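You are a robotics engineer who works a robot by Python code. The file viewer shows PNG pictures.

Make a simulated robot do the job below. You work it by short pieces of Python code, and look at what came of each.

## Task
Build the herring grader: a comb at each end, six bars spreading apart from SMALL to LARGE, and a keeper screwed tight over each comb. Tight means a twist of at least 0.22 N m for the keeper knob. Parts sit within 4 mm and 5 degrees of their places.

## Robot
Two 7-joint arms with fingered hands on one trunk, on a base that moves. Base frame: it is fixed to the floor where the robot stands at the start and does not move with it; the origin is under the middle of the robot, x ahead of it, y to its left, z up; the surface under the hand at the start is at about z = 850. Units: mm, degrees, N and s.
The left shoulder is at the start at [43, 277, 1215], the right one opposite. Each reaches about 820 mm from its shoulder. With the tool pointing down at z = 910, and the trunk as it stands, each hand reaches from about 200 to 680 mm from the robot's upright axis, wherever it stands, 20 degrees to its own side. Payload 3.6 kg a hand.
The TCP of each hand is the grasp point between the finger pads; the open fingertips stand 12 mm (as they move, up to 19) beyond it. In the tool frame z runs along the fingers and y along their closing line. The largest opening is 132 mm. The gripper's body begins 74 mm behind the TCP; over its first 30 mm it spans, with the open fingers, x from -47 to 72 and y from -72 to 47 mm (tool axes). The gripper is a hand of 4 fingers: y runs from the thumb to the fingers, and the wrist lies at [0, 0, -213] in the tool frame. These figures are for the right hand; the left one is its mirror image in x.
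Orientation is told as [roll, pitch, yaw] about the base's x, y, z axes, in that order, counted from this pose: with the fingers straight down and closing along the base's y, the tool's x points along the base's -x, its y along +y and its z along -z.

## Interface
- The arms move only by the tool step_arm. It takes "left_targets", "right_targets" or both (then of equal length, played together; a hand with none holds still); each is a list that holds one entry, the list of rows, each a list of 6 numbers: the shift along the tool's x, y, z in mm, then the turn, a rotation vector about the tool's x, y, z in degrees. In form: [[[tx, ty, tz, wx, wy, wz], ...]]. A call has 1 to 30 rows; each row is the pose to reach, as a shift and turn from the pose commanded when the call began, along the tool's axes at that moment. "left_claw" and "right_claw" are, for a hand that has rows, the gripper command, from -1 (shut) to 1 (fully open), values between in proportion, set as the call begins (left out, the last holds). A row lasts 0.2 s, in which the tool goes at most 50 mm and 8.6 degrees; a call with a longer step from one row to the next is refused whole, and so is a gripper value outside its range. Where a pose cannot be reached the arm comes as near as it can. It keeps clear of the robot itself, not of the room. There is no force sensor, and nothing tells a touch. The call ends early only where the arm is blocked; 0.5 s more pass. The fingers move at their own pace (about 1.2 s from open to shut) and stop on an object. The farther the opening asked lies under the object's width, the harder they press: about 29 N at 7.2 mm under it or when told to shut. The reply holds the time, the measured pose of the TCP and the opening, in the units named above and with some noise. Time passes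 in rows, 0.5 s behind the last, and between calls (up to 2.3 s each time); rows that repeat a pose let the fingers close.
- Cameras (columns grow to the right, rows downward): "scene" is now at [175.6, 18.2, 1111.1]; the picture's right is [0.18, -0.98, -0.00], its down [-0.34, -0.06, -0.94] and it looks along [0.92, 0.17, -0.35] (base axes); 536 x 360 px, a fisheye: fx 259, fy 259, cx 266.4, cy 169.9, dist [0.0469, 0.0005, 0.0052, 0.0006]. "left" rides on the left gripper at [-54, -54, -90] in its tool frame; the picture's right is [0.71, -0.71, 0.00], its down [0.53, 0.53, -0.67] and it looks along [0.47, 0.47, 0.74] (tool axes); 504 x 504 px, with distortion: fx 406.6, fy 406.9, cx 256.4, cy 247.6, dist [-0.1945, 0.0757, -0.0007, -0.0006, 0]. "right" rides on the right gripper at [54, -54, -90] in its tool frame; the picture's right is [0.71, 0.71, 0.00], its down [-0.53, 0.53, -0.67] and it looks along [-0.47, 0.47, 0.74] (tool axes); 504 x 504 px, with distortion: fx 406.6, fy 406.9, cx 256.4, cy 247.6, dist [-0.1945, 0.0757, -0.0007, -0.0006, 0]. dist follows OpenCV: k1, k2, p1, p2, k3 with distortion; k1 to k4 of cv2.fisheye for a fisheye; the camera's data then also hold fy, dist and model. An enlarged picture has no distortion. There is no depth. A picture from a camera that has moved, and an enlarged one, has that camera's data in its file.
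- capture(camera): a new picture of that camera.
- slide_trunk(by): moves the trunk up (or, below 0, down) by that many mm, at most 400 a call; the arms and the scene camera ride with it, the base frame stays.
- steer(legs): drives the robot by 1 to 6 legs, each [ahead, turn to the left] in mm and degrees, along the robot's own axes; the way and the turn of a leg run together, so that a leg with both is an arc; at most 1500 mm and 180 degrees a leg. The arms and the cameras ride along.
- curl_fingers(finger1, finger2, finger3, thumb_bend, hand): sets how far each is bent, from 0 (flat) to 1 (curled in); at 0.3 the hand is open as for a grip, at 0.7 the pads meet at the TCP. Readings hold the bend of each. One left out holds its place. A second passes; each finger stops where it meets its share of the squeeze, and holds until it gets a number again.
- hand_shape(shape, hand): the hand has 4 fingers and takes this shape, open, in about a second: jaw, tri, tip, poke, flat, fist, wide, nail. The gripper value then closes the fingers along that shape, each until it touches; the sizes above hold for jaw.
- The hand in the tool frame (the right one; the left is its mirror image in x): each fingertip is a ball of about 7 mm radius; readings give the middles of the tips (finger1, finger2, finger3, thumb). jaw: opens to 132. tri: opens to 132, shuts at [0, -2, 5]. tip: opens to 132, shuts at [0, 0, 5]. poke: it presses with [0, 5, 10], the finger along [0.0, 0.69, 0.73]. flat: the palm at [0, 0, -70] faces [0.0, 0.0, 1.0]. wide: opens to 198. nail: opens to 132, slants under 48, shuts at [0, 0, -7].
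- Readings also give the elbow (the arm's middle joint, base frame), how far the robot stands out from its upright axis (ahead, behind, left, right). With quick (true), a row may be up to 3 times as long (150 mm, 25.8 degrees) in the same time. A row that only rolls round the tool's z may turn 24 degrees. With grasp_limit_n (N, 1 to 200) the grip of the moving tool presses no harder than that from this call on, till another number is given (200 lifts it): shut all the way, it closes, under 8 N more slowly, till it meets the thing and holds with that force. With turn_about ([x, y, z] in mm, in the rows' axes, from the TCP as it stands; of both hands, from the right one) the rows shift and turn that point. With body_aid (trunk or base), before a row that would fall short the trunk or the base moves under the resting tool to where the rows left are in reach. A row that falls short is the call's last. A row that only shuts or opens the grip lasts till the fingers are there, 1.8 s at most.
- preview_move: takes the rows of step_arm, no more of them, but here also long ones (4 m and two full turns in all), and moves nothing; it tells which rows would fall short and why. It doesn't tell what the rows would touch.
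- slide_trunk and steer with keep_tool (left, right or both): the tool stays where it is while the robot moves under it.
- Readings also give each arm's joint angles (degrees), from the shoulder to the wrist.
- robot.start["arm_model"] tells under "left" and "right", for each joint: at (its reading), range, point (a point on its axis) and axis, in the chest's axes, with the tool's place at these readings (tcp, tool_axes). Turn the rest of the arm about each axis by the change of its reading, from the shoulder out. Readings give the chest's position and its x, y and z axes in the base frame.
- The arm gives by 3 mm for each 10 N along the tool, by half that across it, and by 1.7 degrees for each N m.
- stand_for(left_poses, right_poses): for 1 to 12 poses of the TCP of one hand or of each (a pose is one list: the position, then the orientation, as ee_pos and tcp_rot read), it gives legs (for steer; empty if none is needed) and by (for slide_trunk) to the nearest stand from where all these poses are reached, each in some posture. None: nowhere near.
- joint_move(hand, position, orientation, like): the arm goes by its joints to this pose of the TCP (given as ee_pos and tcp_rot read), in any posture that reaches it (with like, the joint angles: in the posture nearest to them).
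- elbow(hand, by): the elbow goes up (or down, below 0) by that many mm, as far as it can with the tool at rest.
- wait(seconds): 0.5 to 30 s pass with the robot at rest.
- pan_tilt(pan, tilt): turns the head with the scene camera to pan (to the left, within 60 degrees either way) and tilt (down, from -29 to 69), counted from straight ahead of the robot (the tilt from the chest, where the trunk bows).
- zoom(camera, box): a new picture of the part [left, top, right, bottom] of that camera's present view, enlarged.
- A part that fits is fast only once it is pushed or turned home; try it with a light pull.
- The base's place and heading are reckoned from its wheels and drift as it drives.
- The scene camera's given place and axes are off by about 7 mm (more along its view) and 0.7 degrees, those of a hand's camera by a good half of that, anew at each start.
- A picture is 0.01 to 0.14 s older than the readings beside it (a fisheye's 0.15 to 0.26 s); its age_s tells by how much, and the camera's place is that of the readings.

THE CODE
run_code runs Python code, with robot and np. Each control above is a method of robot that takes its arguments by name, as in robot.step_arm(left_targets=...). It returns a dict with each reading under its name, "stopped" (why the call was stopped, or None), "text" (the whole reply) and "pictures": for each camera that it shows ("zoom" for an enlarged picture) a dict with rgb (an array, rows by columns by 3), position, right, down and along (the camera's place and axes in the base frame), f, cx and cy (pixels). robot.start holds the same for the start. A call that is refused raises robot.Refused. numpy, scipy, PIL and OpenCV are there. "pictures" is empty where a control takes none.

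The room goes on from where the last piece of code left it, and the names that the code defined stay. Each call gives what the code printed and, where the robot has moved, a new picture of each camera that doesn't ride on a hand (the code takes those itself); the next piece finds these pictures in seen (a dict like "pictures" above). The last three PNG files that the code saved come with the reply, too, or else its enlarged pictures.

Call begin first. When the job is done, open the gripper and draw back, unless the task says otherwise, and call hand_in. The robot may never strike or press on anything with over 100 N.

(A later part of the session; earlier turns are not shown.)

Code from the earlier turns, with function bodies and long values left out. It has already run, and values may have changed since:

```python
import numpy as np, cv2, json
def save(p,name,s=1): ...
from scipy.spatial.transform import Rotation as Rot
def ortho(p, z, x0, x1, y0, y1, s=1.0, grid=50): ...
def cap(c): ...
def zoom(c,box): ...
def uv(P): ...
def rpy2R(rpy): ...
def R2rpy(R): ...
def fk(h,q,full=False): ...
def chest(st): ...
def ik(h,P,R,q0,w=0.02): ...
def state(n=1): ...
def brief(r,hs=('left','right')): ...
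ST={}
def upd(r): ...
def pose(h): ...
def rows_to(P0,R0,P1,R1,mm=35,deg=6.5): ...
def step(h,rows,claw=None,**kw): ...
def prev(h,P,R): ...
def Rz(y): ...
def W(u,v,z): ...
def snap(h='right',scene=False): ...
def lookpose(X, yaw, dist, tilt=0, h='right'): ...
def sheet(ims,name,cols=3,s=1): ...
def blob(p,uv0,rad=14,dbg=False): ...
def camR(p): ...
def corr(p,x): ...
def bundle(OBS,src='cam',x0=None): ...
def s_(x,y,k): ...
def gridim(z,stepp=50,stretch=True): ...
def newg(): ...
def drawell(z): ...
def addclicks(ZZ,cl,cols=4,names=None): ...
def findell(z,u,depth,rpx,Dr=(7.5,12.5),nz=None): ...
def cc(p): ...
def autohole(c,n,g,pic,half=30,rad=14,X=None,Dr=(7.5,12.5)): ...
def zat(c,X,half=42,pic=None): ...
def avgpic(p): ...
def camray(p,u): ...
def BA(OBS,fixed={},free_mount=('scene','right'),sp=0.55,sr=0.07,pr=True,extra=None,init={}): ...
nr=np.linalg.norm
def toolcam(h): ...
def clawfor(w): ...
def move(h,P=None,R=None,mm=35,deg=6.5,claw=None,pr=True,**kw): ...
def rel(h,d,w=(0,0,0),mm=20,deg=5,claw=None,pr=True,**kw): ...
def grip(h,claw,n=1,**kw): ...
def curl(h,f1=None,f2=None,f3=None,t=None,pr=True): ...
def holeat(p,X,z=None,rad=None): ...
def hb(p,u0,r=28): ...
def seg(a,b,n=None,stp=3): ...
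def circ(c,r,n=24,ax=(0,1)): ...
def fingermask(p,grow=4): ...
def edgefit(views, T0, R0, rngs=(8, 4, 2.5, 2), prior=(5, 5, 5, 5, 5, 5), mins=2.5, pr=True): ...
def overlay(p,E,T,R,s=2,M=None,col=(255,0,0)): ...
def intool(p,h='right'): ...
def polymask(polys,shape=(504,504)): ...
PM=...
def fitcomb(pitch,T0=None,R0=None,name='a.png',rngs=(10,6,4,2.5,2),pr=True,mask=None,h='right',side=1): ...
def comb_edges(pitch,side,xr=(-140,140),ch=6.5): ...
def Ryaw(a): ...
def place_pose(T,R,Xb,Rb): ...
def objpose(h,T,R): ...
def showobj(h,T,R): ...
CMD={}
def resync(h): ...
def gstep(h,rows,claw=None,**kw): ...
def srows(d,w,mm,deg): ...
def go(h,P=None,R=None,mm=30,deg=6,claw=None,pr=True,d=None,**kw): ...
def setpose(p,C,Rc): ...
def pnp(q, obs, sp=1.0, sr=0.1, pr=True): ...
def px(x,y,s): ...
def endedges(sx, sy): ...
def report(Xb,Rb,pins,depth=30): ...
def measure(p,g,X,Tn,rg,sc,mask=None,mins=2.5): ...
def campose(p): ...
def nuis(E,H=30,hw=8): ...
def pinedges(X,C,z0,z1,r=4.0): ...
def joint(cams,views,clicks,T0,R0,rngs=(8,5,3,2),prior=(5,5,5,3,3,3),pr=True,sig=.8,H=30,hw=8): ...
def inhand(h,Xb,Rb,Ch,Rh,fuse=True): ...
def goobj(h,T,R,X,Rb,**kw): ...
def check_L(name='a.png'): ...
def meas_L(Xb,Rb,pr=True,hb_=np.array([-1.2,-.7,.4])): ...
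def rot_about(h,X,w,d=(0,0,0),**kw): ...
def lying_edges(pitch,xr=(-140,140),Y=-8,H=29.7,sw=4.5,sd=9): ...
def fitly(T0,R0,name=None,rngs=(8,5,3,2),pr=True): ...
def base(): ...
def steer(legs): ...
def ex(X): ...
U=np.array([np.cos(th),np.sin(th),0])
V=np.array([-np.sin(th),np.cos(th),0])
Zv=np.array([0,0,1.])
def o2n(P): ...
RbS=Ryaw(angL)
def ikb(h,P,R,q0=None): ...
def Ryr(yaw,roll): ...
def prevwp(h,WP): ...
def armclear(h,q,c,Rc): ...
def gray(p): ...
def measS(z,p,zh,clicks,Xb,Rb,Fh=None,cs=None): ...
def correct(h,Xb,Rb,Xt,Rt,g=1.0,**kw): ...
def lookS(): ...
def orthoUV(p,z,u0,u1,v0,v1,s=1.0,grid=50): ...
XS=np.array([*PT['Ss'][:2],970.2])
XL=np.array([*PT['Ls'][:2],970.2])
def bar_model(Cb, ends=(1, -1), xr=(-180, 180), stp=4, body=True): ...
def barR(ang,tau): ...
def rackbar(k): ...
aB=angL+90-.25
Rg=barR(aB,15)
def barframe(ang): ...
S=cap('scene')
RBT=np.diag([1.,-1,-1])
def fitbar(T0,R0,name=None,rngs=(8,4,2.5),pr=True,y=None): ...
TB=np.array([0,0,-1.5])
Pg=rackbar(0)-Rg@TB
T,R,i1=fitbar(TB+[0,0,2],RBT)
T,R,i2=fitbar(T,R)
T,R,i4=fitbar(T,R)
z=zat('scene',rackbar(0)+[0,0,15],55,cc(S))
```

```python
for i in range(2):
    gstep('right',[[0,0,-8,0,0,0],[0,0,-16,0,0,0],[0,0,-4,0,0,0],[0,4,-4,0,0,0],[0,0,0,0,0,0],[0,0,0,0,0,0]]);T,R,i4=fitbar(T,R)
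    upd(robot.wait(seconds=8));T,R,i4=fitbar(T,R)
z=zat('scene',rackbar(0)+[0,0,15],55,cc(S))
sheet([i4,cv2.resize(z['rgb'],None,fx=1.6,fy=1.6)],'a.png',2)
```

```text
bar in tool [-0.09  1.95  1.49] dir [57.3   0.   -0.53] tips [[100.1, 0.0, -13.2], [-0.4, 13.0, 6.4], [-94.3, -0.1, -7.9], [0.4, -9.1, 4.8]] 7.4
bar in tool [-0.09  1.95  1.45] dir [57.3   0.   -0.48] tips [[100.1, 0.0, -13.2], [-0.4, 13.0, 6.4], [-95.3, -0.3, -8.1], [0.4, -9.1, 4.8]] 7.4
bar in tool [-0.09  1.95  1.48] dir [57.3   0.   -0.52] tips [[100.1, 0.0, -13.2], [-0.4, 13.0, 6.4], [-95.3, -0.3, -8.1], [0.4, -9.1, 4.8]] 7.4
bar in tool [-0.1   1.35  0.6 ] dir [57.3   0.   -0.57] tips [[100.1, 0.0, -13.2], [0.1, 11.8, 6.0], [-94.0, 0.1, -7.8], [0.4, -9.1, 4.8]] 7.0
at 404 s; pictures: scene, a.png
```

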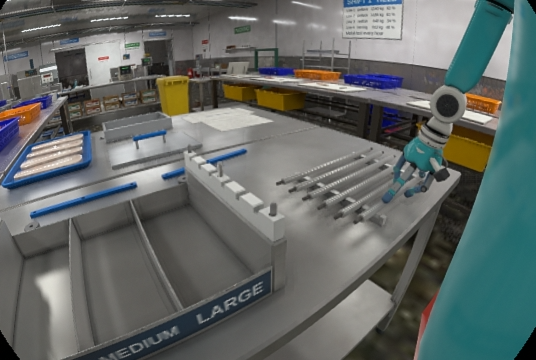

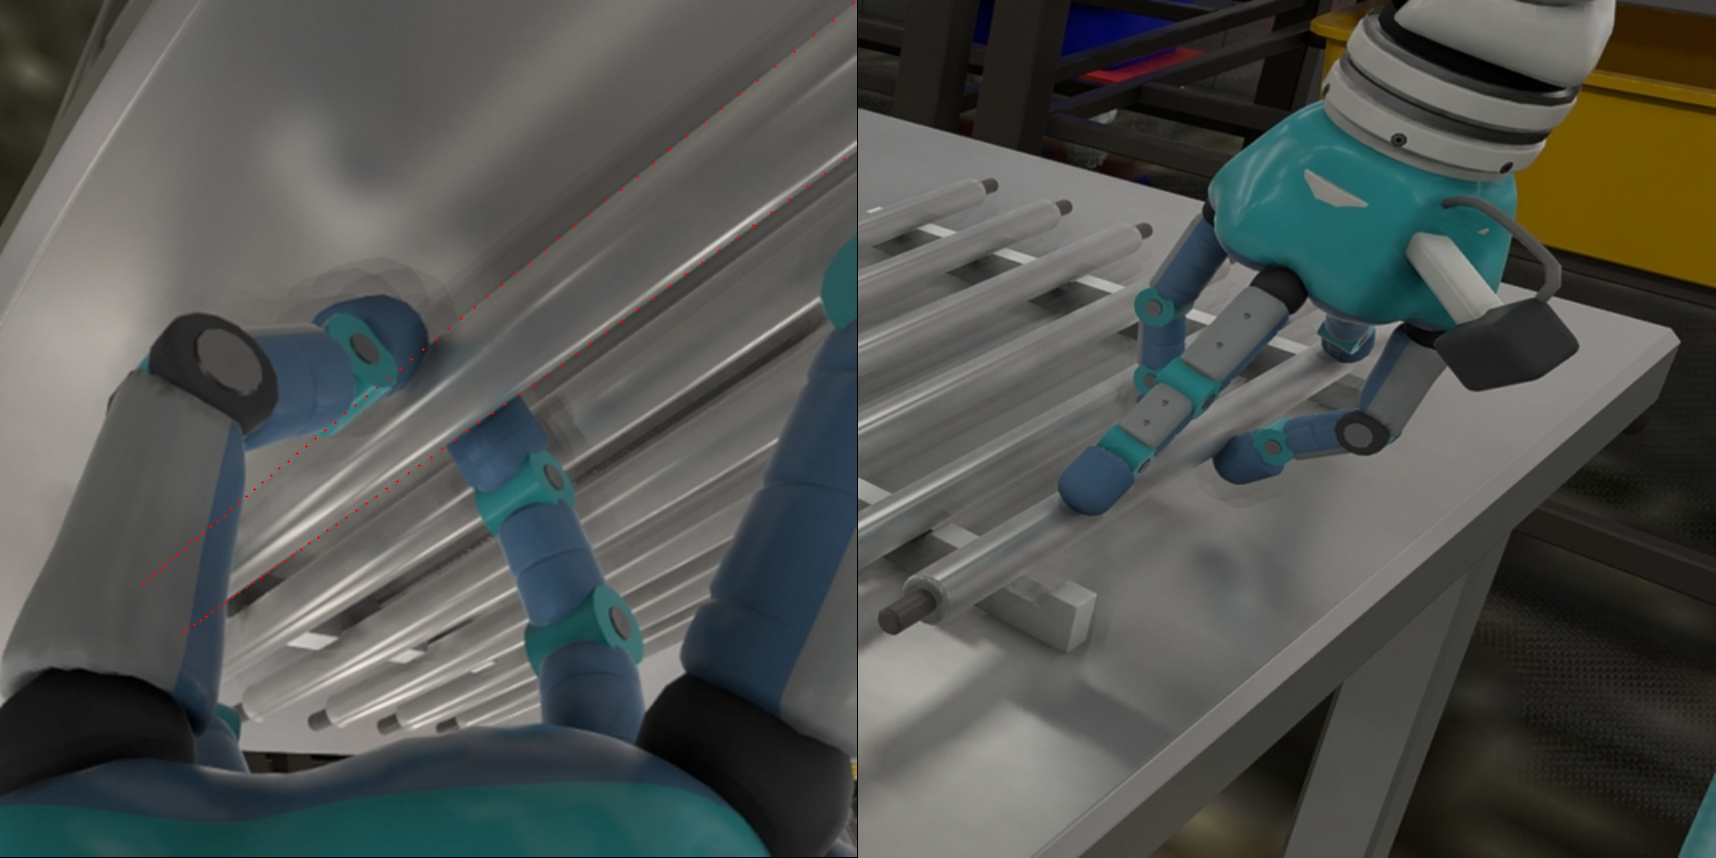

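```python
def slotpose(k,z=965.2):
    a=XL+U*(k-2.5)*41.6;b=XS+U*(k-2.5)*30;c=(a+b)/2;c[2]=z;d=b-a
    return c,np.degrees(np.arctan2(d[1],d[0]))
def barpose(T,dirT,X,ang,tau):
    # tool pose that puts the bar (centre T, direction dirT in the tool) at X along ang, hand leaning by tau
    R0=barR(ang,tau);d=dirT/nr(dirT);ax=np.cross(d,[1,0,0]);Rt=R0@Rot.from_rotvec(ax/max(nr(ax),1e-9)*np.arcsin(nr(ax))).as_matrix()
    return X-Rt@T,Rt
dT=np.array([1,0,-.02])
Xs,aS=slotpose(5)
P,Rt=barpose(T,dT,Xs+[0,0,62],aS,20)
prevwp('right',[(CMD['right']['P']+[0,0,80],Rg),(W(500,-60,1030),Rg),(P,Rt),(P-[0,0,62],Rt)])
go('right',d=[0,0,40],mm=10,pr=False)
go('right',W(500,-80,1030),Rg,mm=20);T,R,i4=fitbar(T,R)
upd(robot.pan_tilt(pan=-19,tilt=25))
go('right',P,Rt,mm=22,deg=2);T,R,i4=fitbar(T,R)
```

```text
every row is in reach
right fingertips at the last pose, as now bent (base frame): [[572.0, 620.0, 975.0], [611.0, 526.0, 963.0], [616.0, 431.0, 974.0], [592.0, 522.0, 957.0]]
right meas [ 507.8   -3.4 1029.4] [15.0, -0.1, -81.8] cmd-target [ 0.25  0.07 -0.1 ] inn [ 1.45  0.39 -0.6 ] [-0.1  -0.01 -0.21] q [46.2, 134.3, -86.7, 121.3, 106.1, -34.6, 12.7]
bar in tool [-0.03  1.35  6.63] dir [57.    0.01 -5.82] tips [[100.1, 0.0, -13.2], [0.1, 11.8, 6.0], [-94.0, 0.1, -7.8], [0.4, -9.1, 4.8]] 7.0
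right meas [ 597.6  525.2 1026.9] [20.2, -0.9, -77.3] cmd-target [-0.19  0.6  -0.17] inn [-0.45  1.38 -0.4 ] [ 0.22 -0.15  0.07] q [74.0, 44.1, -67.2, 94.9, 63.9, -87.5, 78.6]
bar in tool [-0.63  1.35  0.79] dir [57.29  0.   -0.9 ] tips [[100.1, 0.0, -13.2], [0.1, 11.8, 6.0], [-94.2, 0.2, -6.5], [0.4, -9.1, 4.8]] 7.0
at 416 s; pictures: scene
```

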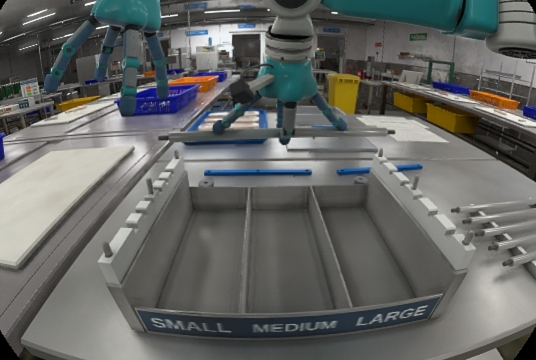

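```python
def combF(Xc,pitch,xr=(-140,140),ch=6.7):
    sl=np.array([-2.5,-1.5,-.5,.5,1.5,2.5])*pitch;b=np.r_[-140,np.ravel([[s-ch,s+ch] for s in sl]),140].reshape(-1,2);E=[]
    for a_,c_ in b:
        for y in (-8,8):
            e=seg([a_+1.5,y,0],[c_-1.5,y,0],stp=2.5);E.append(np.c_[e,np.tile([0,np.sign(y),0],(len(e),1))])
        for x_,s in((a_,-1),(c_,1)):
            e=seg([x_,-6,0],[x_,6,0],stp=2);E.append(np.c_[e,np.tile([s,0,0],(len(e),1))])
    E=np.vstack(E);E=E[(E[:,0]>xr[0])&(E[:,0]<xr[1])]
    return np.c_[Xc+E[:,:3]@RbS.T,E[:,3:6]@RbS.T,E[:,6:]@RbS.T]
def notbehind(F,C,Xb,Rb,r=10):
    # drop fixed edge samples whose sight line passes near the bar
    a=Rb[:,0];d=F[:,:3]-C;d/=nr(d,axis=1,keepdims=True);n=np.cross(d,a);n/=nr(n,axis=1,keepdims=True)
    return F[np.abs(n@(Xb-C))>r]
PLACED=[]
def lookbar(k,Xb,Rb):
    S=cap('scene');S['cam']='scene';Sc=cc(S);L=cap('left');L['cam']='left';L['P'],L['R']=pose('left')
    eS=Xb+Rb[:,0]*175;eL=Xb-Rb[:,0]*175;dist=nr(eS-Sc['position']);half=float(np.clip(259*62/dist,30,62))
    zS=zat('scene',eS-[0,0,8],half,Sc);zL=zat('scene',eL-[0,0,8],half,Sc);zl=zat('left',eS-[0,0,8],80,cc(L))
    return zS,zL,zl,L
def measbar(k,Xb,Rb,pics=None,rngs=(7,5,3,2),pr=True,name='a.png'):
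    zS,zL,zl,L=pics or lookbar(k,Xb,Rb)
    Cs_,Rs_=campose(zS);Cl,Rl=campose(L)
    cams={'s':(Cs_+SB[:3],Rot.from_rotvec(np.radians(SB[3:])).as_matrix()@Rs_,.8,.1),'l':(Cl+LB[:3],Rot.from_rotvec(np.radians(LB[3:])).as_matrix()@Rl,LS[0],LS[1])}
    views=[]
    for pic,cam,Xc,pitch,e,xr in[(zS,'s',XS,30,1,(90,180)),(zL,'s',XL,41.6,-1,(-180,-90)),(zl,'l',XS,30,1,(110,180))]:
        C=cams[cam][0];E,D=bar_model(Rb.T@(C-Xb),(e,),xr,stp=5);F=notbehind(combF(Xc,pitch),C,Xb,Rb)
        views.append(dict(cam=cam,p=pic,E=E,D=D,F=F,fs=1,frg=5,mask=None,sc=2,s=1.15))
    X2,R2,cp,ims=joint(cams,views,[],Xb,Rb,rngs=rngs,prior=(3,1.2,1.2,.01,1.5,.6),pr=pr)
    Xs,aS=slotpose(k);out={}
    for nm,e,Xc,pitch in(('S',1,XS,30),('L',-1,XL,41.6)):
        q=X2+R2[:,0]*e*190;t=Xc+U*(k-2.5)*pitch;out[nm]=np.array([(q-t)@U,q[2]-965.2])
    out['v']=(X2-Xs)@V
    print('bar %d: SMALL du,dz'%k,out['S'],'LARGE du,dz',out['L'],'dv %.2f'%out['v'])
    if name: sheet(ims,name,3)
    return X2,R2,cp,out
SB=np.zeros(6);LB=np.zeros(6);LS=(3,.4)
# register the left camera on the SMALL comb first
L=cap('left');L['cam']='left';L['P'],L['R']=pose('left');Cl,Rl=campose(L)
Xb,Rb=objpose('right',T,R)
_,_,cp,ims=joint({'l':(Cl,Rl,3,.4)},[dict(cam='l',p=L,F=notbehind(combF(XS,30),Cl,Xb,Rb),fs=1,frg=9,sc=1,s=1.7)],[('l',L,XS+[0,0,0],px(508,388,2))],Xb,Rb,rngs=(5,3,2))
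LB=np.r_[cp['l'][0]-Cl,np.degrees(Rot.from_matrix(cp['l'][1]@Rl.T).as_rotvec())];LS=(1.2,.15);save(ims[0],'b.png')
go('right',d=[0,0,-40],mm=10)
Xb,Rb=objpose('right',T,R);pics=lookbar(5,Xb,Rb)
X2,R2,cp,out=measbar(5,Xb,Rb,pics,rngs=(12,8,5,3,2))
```

```text
['lF n152 0.23'] clk [4.12 0.2 ]
 obj dx [0. 0. 0. 0. 0. 0.] sd [5. 5. 5. 3. 3. 3.]
 cam l [ 2.56  0.1   4.29 -0.34  0.1   0.31]
 nuis [0.   0.   0.   0.   0.28]
right meas [598.3 525.1 987.1] [20.1, -1.0, -77.4] cmd-target [ 0.14  0.21 -0.01] inn [ 0.45  0.68 -0.03] [ 0.03 -0.03 -0.05] q [70.5, 42.6, -68.9, 93.4, 60.1, -84.2, 79.0]
['sE n62 0.43', 'sF n85 0.32', 'sE n65 0.62', 'sF n95 0.31', 'lE n57 0.28', 'lF n66 0.27'] clk []
 obj dx [-1.3  -0.46  1.   -0.   -0.71  0.33] sd [0.12 0.14 0.13 0.01 0.04 0.04]
 cam s [-0.27 -0.84  0.94  0.06  0.1  -0.04]
 cam l [-0.79  0.35  1.14  0.    0.06 -0.01]
 nuis [-0.55  0.36 -0.26 -0.44 -0.12 -0.42 -0.07  0.08 -0.19 -0.09  0.13 -0.17  0.31  0.29  0.11]
bar 5: SMALL du,dz [-0.66 24.06] LARGE du,dz [ 2.12 21.4 ] dv -0.59
at 418 s; pictures: scene, b.png, a.png
```

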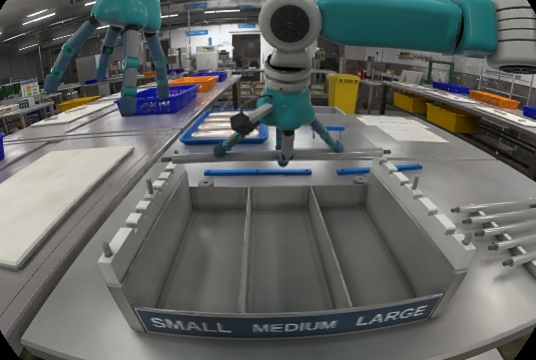

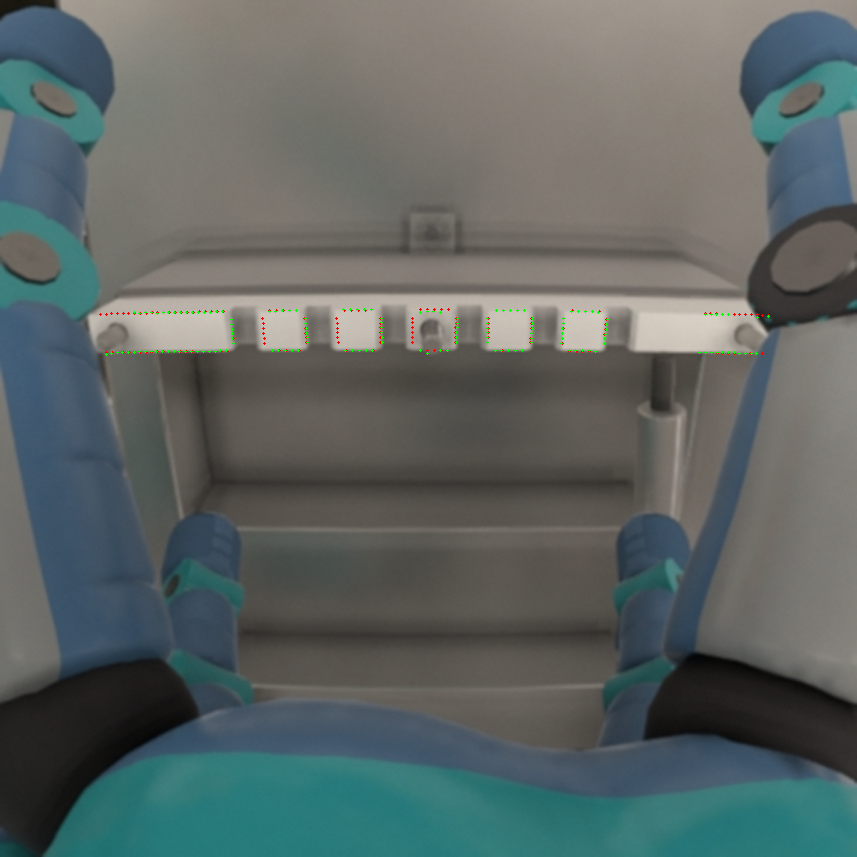

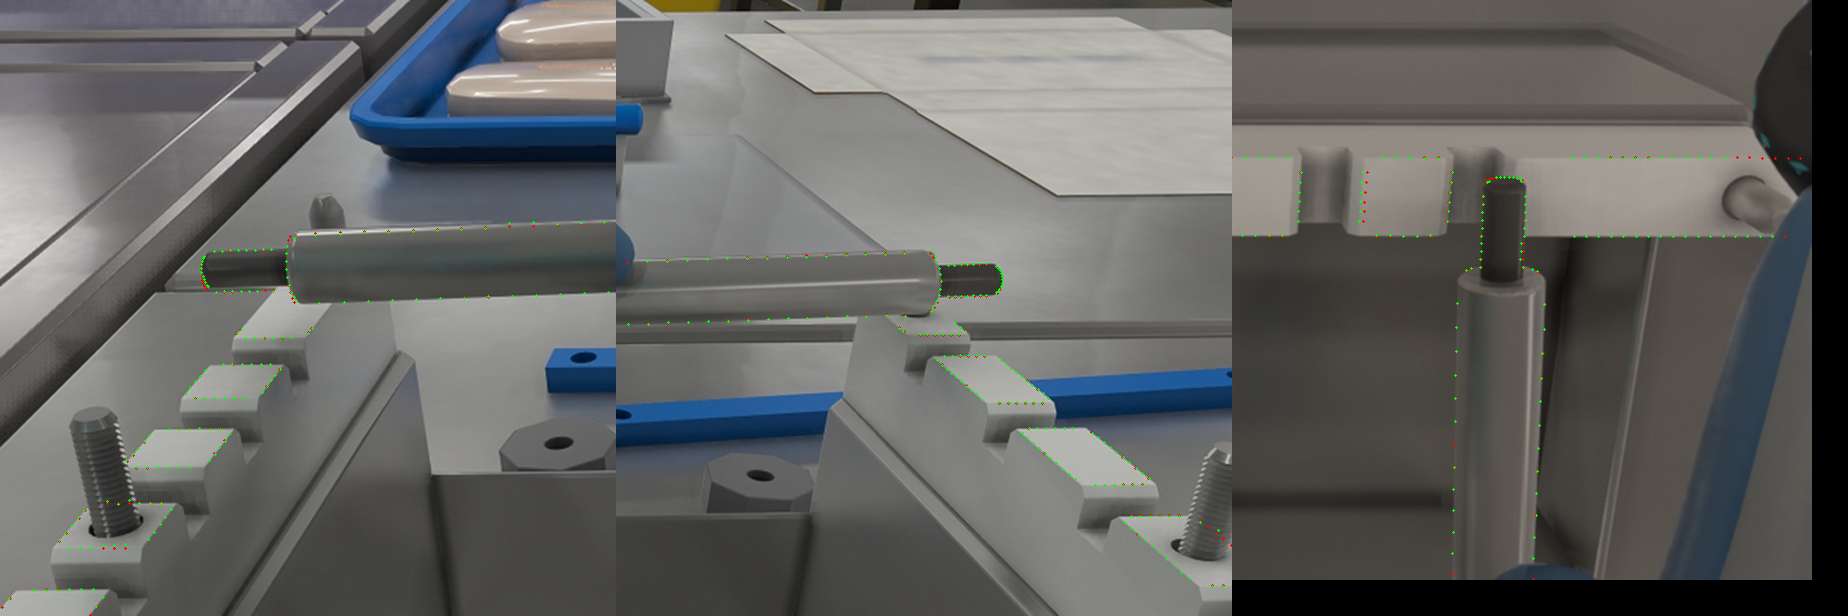

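```python
def barcorrect(k,X2,R2,dz,g=1.0,**kw):
    Xs,aS=slotpose(k);a=R2[:,0];t=Ryaw(aS)[:,0];ax=np.cross(a,t);Rr=Rot.from_rotvec(ax*g).as_matrix();c=CMD['right']
    d=Xs+[0,0,dz]-X2;d[:2]*=g
    go('right',X2+d+Rr@(c['P']-X2),Rr@c['R'],**kw)
    return X2+d,Rr@R2
def keepcams(cp,pics):
    global SB,LB
    Cs_,Rs_=campose(pics[0]);Cl,Rl=campose(pics[3])
    SB=.5*SB+.5*np.r_[cp['s'][0]-Cs_,np.degrees(Rot.from_matrix(cp['s'][1]@Rs_.T).as_rotvec())]
    LB=.5*LB+.5*np.r_[cp['l'][0]-Cl,np.degrees(Rot.from_matrix(cp['l'][1]@Rl.T).as_rotvec())]
keepcams(cp,pics)
Xb,Rb=barcorrect(5,X2,R2,11,.9,mm=4)
pics=lookbar(5,Xb,Rb);X2,R2,cp,out=measbar(5,Xb,Rb,pics)
```

```text
right meas [597.  522.6 975.6] [20.2, -1.5, -77.3] cmd-target [-0.07 -0.6   0.05] inn [-0.27 -2.47  0.22] [-0.09 -0.15  0.45] q [69.7, 41.9, -69.6, 93.0, 59.1, -83.9, 79.2]
['sE n64 0.38', 'sF n88 0.32', 'sE n62 0.39', 'sF n74 0.27', 'lE n53 0.32', 'lF n68 0.20'] clk []
 obj dx [-1.9   0.64 -0.09 -0.    0.09  0.28] sd [0.13 0.14 0.13 0.01 0.04 0.04]
 cam s [-0.26 -0.99  0.31  0.08  0.02  0.02]
 cam l [-0.13  0.44  2.61  0.05  0.04 -0.04]
 nuis [-0.27  0.04 -0.2  -0.42 -0.09 -0.44  0.26  0.2  -0.06 -0.11  0.2   0.04  0.32  0.53  0.17]
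bar 5: SMALL du,dz [-1.2  10.22] LARGE du,dz [ 0.5  11.17] dv -2.00
at 419 s; pictures: scene, a.png
```

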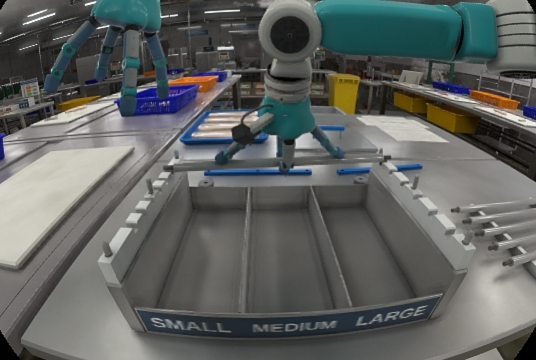

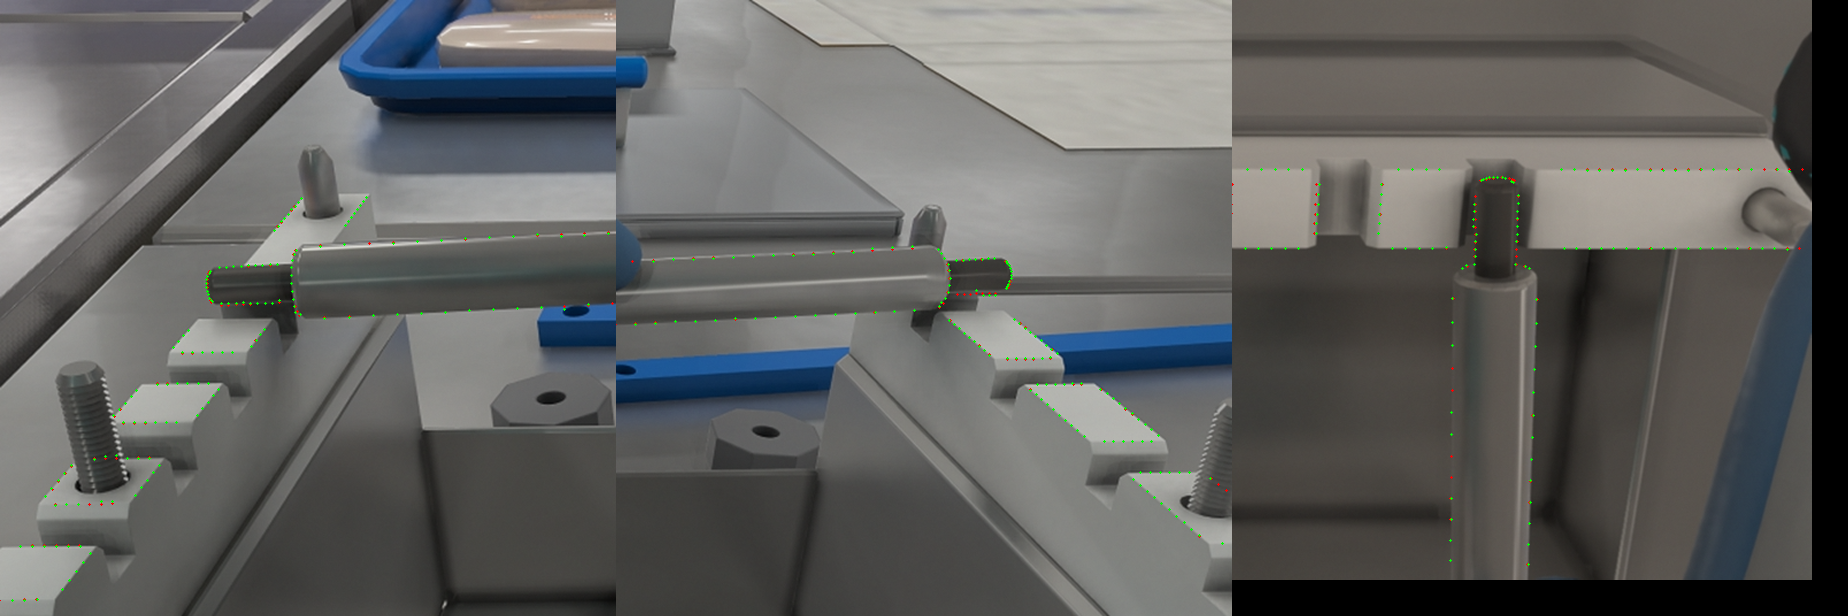

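```python
keepcams(cp,pics)
go('right',d=V*1.1+U*.2+[0,0,-9.5],mm=1.5);Xb=X2+V*2+[0,0,-9.5]
pics=lookbar(5,Xb,R2);X2,R2,cp,out=measbar(5,Xb,R2,pics);print(ST['right_fingertips'])
```

```text
right meas [597.9 525.3 965.8] [20.1, -1.6, -77.6] cmd-target [ 0.13 -0.06 -0.03] inn [ 0.66 -0.29 -0.13] [-0.19 -0.04  0.06] q [69.0, 41.2, -70.0, 92.1, 58.2, -83.1, 79.3]
['sE n50 0.62', 'sF n96 0.29', 'sE n54 0.33', 'sF n69 0.18', 'lE n55 0.53', 'lF n67 0.15'] clk []
 obj dx [-0.64 -0.52 -1.26 -0.    0.2  -0.2 ] sd [0.13 0.14 0.14 0.01 0.05 0.05]
 cam s [-0.33 -0.67  0.05  0.09 -0.02  0.02]
 cam l [ 0.75 -0.33 -2.2  -0.01 -0.04  0.  ]
 nuis [-0.6  -0.83 -0.03  0.07 -0.05 -0.16 -0.18  0.06 -0.22 -0.12  0.13  0.76  0.07 -0.23  0.04]
bar 5: SMALL du,dz [ 0.64 -0.69] LARGE du,dz [0.61 1.07] dv -0.56
[[100.1, 0.0, -13.2], [0.1, 11.8, 6.0], [-94.2, 0.2, -6.5], [0.4, -9.1, 4.8]]
at 421 s; pictures: scene, a.png
```

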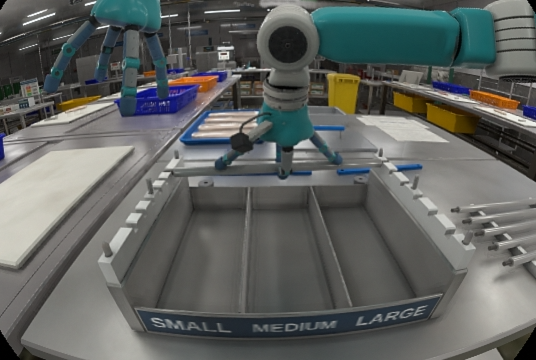

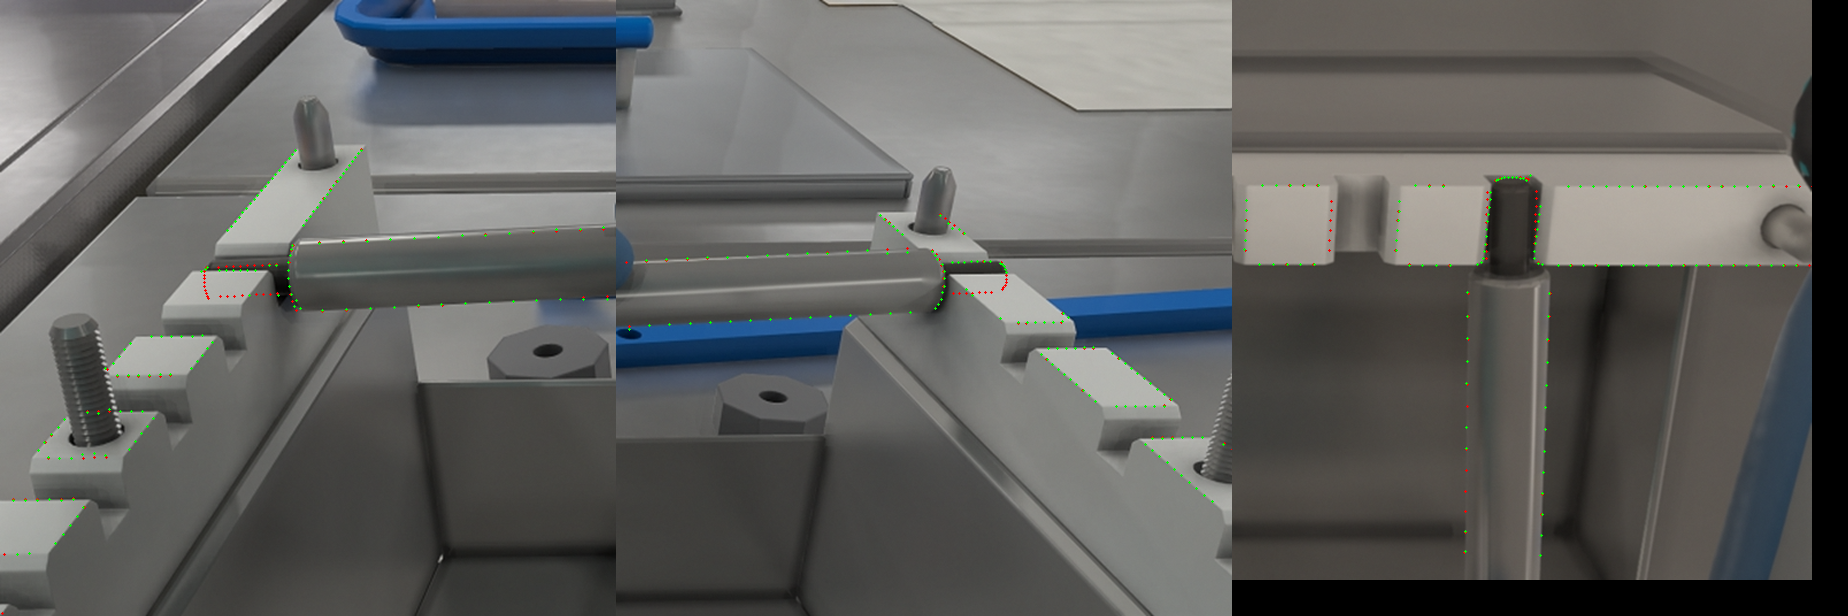

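```python
def release_bar(k):
    grip('right',clawfor(24));Rt=CMD['right']['R']
    go('right',d=-Rt[:,2]*18,mm=4,pr=False);go('right',d=-Rt[:,2]*25+[0,0,30],mm=20,pr=False)
    Xs,aS=slotpose(k);X2,R2,cp,out=measbar(k,Xs,Ryaw(aS),pr=False,name='c.png');return out
def pick_bar(k,tau=15):
    Rg=barR(aB,tau);Pg=rackbar(k)-Rg@np.array([0,0,-1.5])
    go('right',W(uv(Pg)[0]+20,-110,1045),Rg,claw=clawfor(27),mm=35,pr=False)
    go('right',Pg-Rg[:,2]*35,Rg,mm=25,pr=False)
    go('right',Pg-Rg[:,2]*12,Rg,mm=10,pr=False)
    go('right',Pg,Rg,mm=3)
    for _ in range(2):
        tp=np.array(ST['right_fingertips']);zz=(tp[0,2]+tp[2,2])/2;print('side tips z',tp[0,2],tp[2,2])
        if zz>-10.8: go('right',d=Rg[:,2]*min(3,zz+12.2),mm=1.5)
        else: break
    grip('right',-1,grasp_limit_n=20)
    go('right',d=[0,0,9],mm=2,pr=False);upd(robot.wait(seconds=2))
    tp=np.array(ST['right_fingertips']);T,R,im=fitbar(np.array([0,0,1.]),RBT)
    ok=tp[1,1]-tp[3,1]>18.5 and max(tp[0,2],tp[2,2])<-5.5
    print('held',ok);return ok,T,R,im,Rg
release_bar(5)
ok,T,R,im,Rg=pick_bar(1)
upd(robot.pan_tilt(pan=-55,tilt=25));S=cap('scene');S['cam']='scene';z=zat('scene',rackbar(1)+[0,0,15],55,cc(S))
sheet([im,cv2.resize(z['rgb'],None,fx=1.6,fy=1.6)],'a.png',2)
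```

```text
grip [596.8 528.1 967.3] [20.1, -1.0, -77.4] w 24.2 [[97.0, 0.2, -9.9], [0.2, 18.9, 6.6], [-94.2, 0.2, -6.5], [-0.2, -19.0, 5.1]]
bar 5: SMALL du,dz [ 0.75 -1.27] LARGE du,dz [ 0.76 -0.34] dv -0.50
right meas [500.4 -58.  869.8] [14.9, 0.0, -81.7] cmd-target [-0.41 -0.18  0.06] inn [-1.68 -0.75  0.25] [-0.01  0.1  -0.11] q [38.0, 111.4, -104.9, 103.3, 108.3, -8.9, 4.4]
side tips z -12.3 -9.9
grip [500.2 -56.7 870.5] [15.0, 0.3, -81.7] w 9.5 [[97.2, 0.0, -9.8], [0.1, 13.8, 5.1], [-97.2, -0.3, -11.3], [-0.2, -8.3, 5.5]]
bar in tool [-0.    2.2   2.15] dir [57.27 -0.    1.73] tips [[93.9, -0.3, -6.8], [-0.5, 13.5, 5.4], [-98.7, -0.4, -12.5], [0.0, -9.1, 5.6]] 9.1
held True
at 442 s; pictures: scene, c.png, a.png
```

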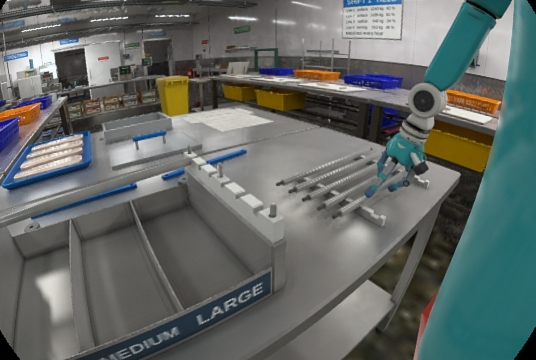

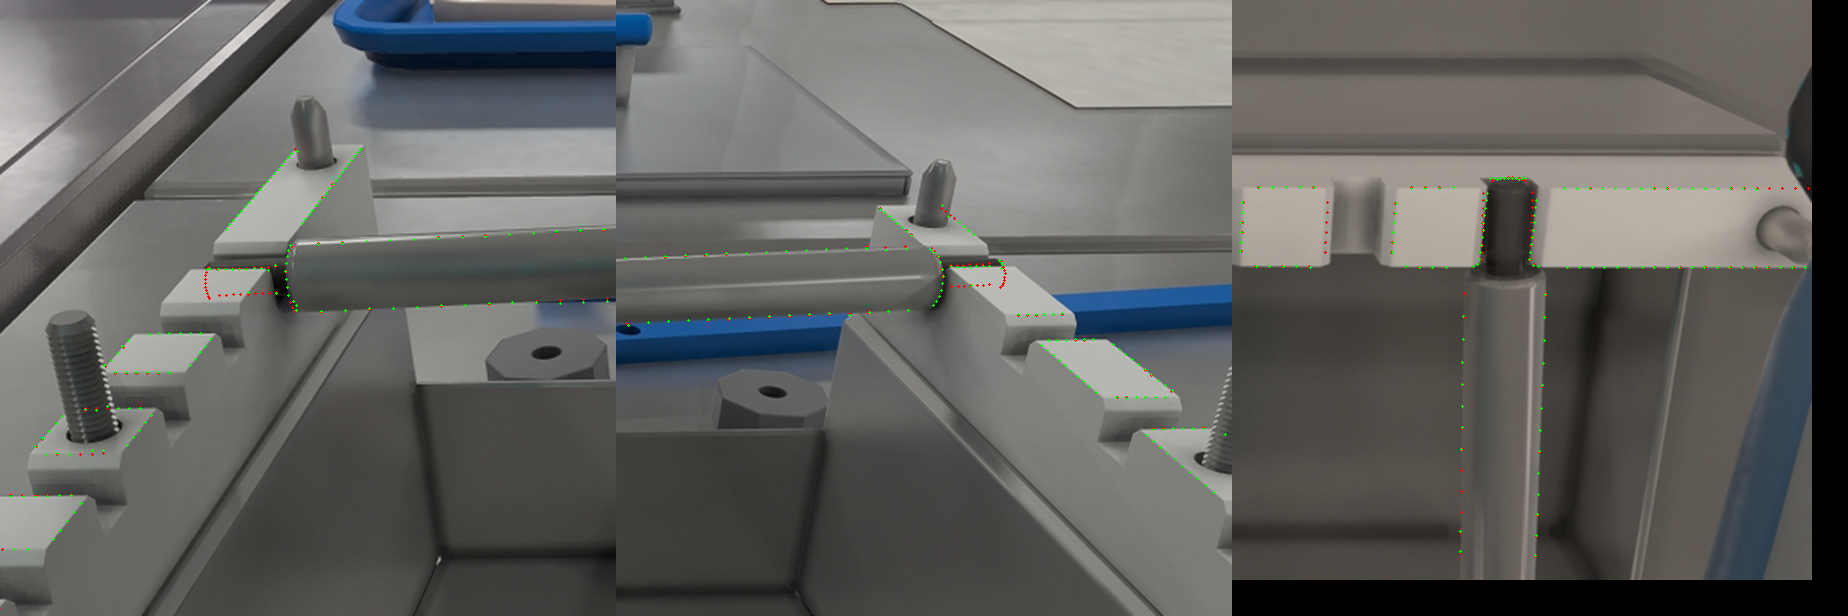

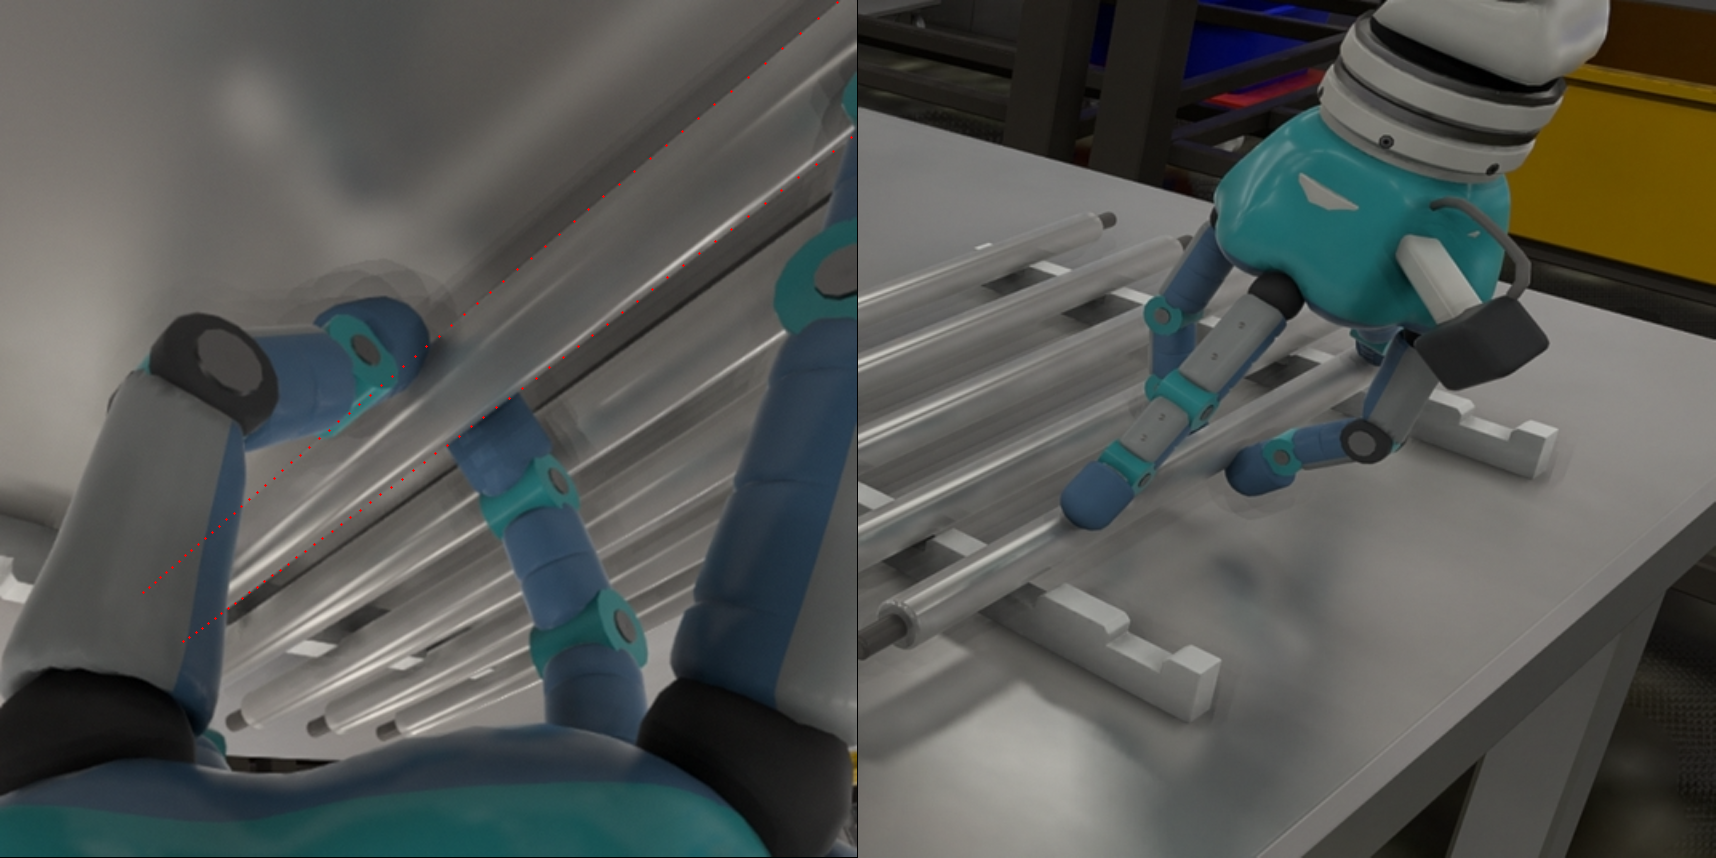

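```python
def held(pr=True):
    tp=np.array(ST['right_fingertips']);ok=tp[1,1]-tp[3,1]>18.5 and (tp[0,2]+tp[2,2])/2<-8.3
    if pr: print('held',ok,tp.tolist())
    return ok,tp
def inbar(tp): 
    d=np.array([1,0,(tp[0,2]-tp[2,2])/192]);d/=nr(d)
    return np.array([0,(tp[1,1]+tp[3,1])/2,(tp[0,2]+tp[2,2])/2+11.2]),d
def carry_bar(k,Rg):
    go('right',d=[0,0,10],mm=3,pr=False);upd(robot.wait(seconds=3));ok,tp=held()
    if not ok: return None
    go('right',d=[0,0,30],mm=8,pr=False)
    u0=uv(CMD['right']['P'])[0];go('right',W(max(u0,500),-90,1035),Rg,mm=18,pr=False);ok,tp=held()
    if not ok: return None
    upd(robot.pan_tilt(pan=-19,tilt=25))
    T,dT=inbar(tp);Xs,aS=slotpose(k);P,Rt=barpose(T,dT,Xs+[0,0,64],aS,22)
    go('right',P,Rt,mm=22,deg=2,pr=False);ok,tp=held()
    if not ok: return None
    T,dT=inbar(tp);P,Rt=barpose(T,dT,Xs+[0,0,24],aS,22);go('right',P,Rt,mm=10)
    P,Rt=pose('right');Xb=P+Rt@T;a=Rt@dT;y=np.cross(Zv,a);y/=nr(y);Rb=np.array([a,y,np.cross(a,y)]).T
    pics=lookbar(k,Xb,Rb);X2,R2,cp,out=measbar(k,Xb,Rb,pics,rngs=(14,9,5,3,2));keepcams(cp,pics)
    return X2,R2
res=carry_bar(4,Rg)
```

```text
held True [[93.9, -0.3, -6.8], [-0.5, 13.5, 5.4], [-98.7, -0.4, -12.5], [0.0, -9.1, 5.6]]
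held True [[93.6, 0.1, -6.7], [-0.5, 13.5, 5.4], [-98.7, -0.4, -12.5], [-0.4, -8.4, 4.9]]
held True [[92.9, 0.3, -5.8], [-0.5, 13.5, 5.4], [-98.8, -0.1, -12.6], [-0.4, -8.9, 5.0]]
right meas [560.3 517.5 989.4] [22.0, 1.9, -77.9] cmd-target [-0.32 -0.16 -0.25] inn [-1.   -0.52 -0.79] [0.02 0.02 0.06] q [68.3, 45.4, -68.0, 105.3, 57.1, -86.0, 87.9]
['sE n62 0.33', 'sF n99 0.33', 'sE n59 0.89', 'sF n95 0.30', 'lE n57 0.33', 'lF n60 0.23'] clk []
 obj dx [-0.37  0.55  0.03 -0.   -0.1   0.31] sd [0.12 0.15 0.07 0.01 0.02 0.05]
 cam s [-0.01 -0.2   0.13  0.02  0.    0.03]
 cam l [-0.98 -0.03 -0.21 -0.08  0.01  0.12]
 nuis [-0.14 -0.14 -0.15 -0.47 -0.09 -0.41 -0.09 -0.06 -0.26 -0.08  0.13 -0.2   0.12  0.16  0.16]
bar 4: SMALL du,dz [-2.82 23.64] LARGE du,dz [-0.4  22.83] dv -0.76
at 461 s; pictures: scene, a.png
```

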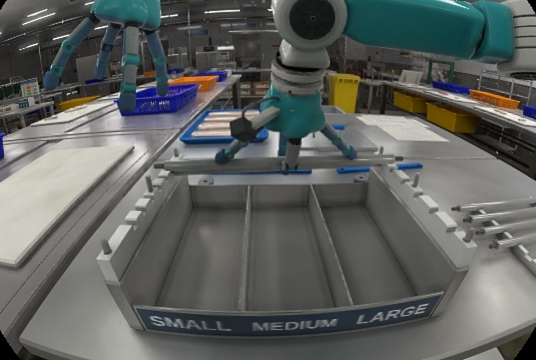

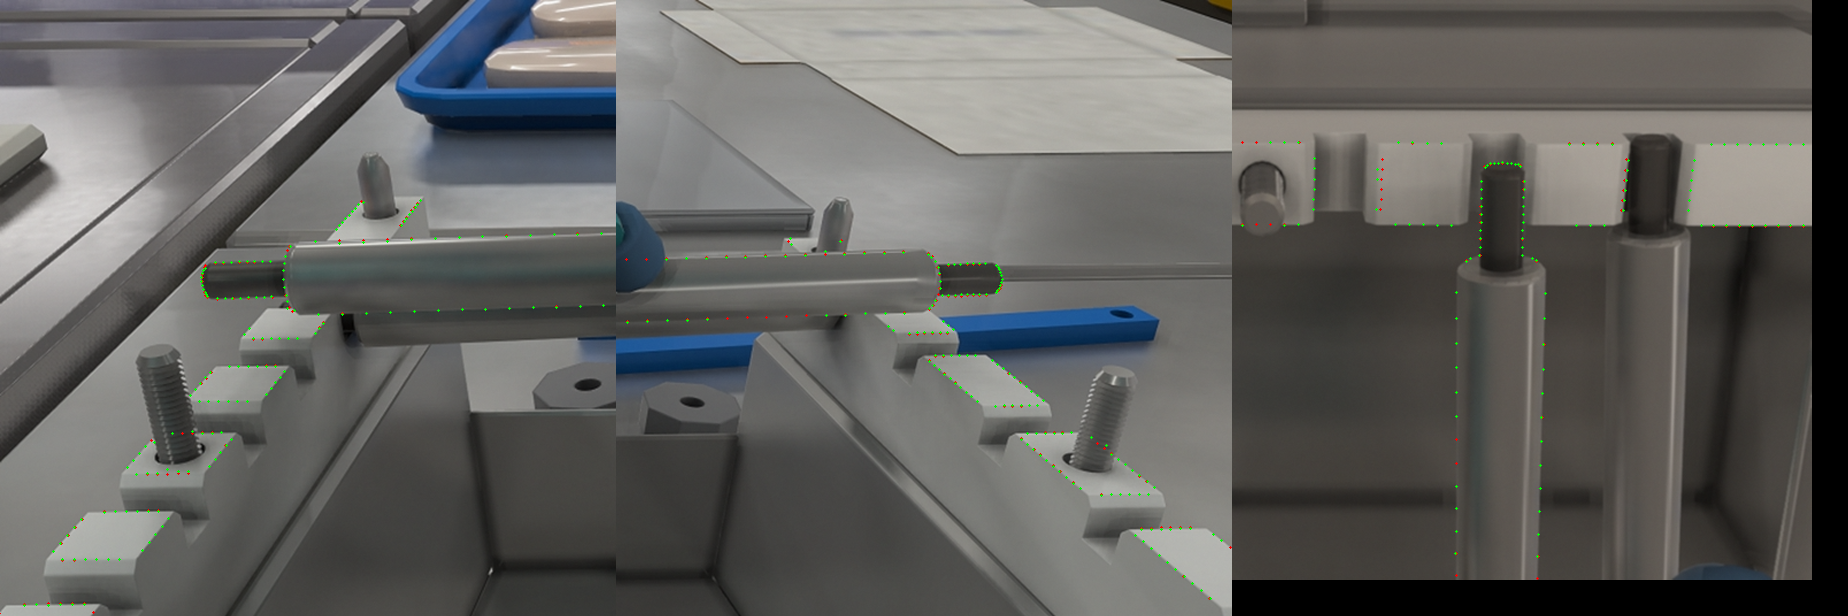

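```python
def seat_bar(k,X2,R2):
    g=.85
    for it in range(4):
        Xb,Rb=barcorrect(k,X2,R2,11,g,mm=4,pr=False)
        pics=lookbar(k,Xb,Rb);X2,R2,cp,out=measbar(k,Xb,Rb,pics,pr=False,name='b.png');keepcams(cp,pics);g=.6
        if max(abs(out['S'][0]),abs(out['L'][0]))<2.2 and abs(out['v'])<1.6 and abs(out['S'][1]-out['L'][1])<4: break
    else: return False,X2,R2
    Xb,Rb=barcorrect(k,X2,R2,.5,.45,mm=1.5,pr=False)
    pics=lookbar(k,Xb,Rb);X2,R2,cp,out=measbar(k,Xb,Rb,pics,pr=False,name='a.png');ok,tp=held()
    return max(out['S'][1],out['L'][1])<3 and max(abs(out['S'][0]),abs(out['L'][0]))<2.2,X2,R2
ok,X2,R2=seat_bar(4,*res)
if ok: release_bar(4)
```

```text
bar 4: SMALL du,dz [ 0.04 11.06] LARGE du,dz [-1.61 11.11] dv -0.99
bar 4: SMALL du,dz [-0.51  0.28] LARGE du,dz [-0.08  0.57] dv 0.29
held True [[91.8, -0.5, -6.2], [-0.5, 13.5, 5.4], [-99.9, -0.8, -13.3], [-0.4, -8.9, 5.0]]
grip [562.  519.3 967. ] [22.1, 1.5, -78.4] w 23.5 [[95.3, 0.5, -9.3], [0.0, 19.2, 4.3], [-97.7, -0.1, -11.1], [-0.1, -18.5, 5.5]]
bar 4: SMALL du,dz [-0.43 -0.03] LARGE du,dz [ 1.29 -0.65] dv 0.80
at 470 s; pictures: scene, b.png, a.png, c.png
```

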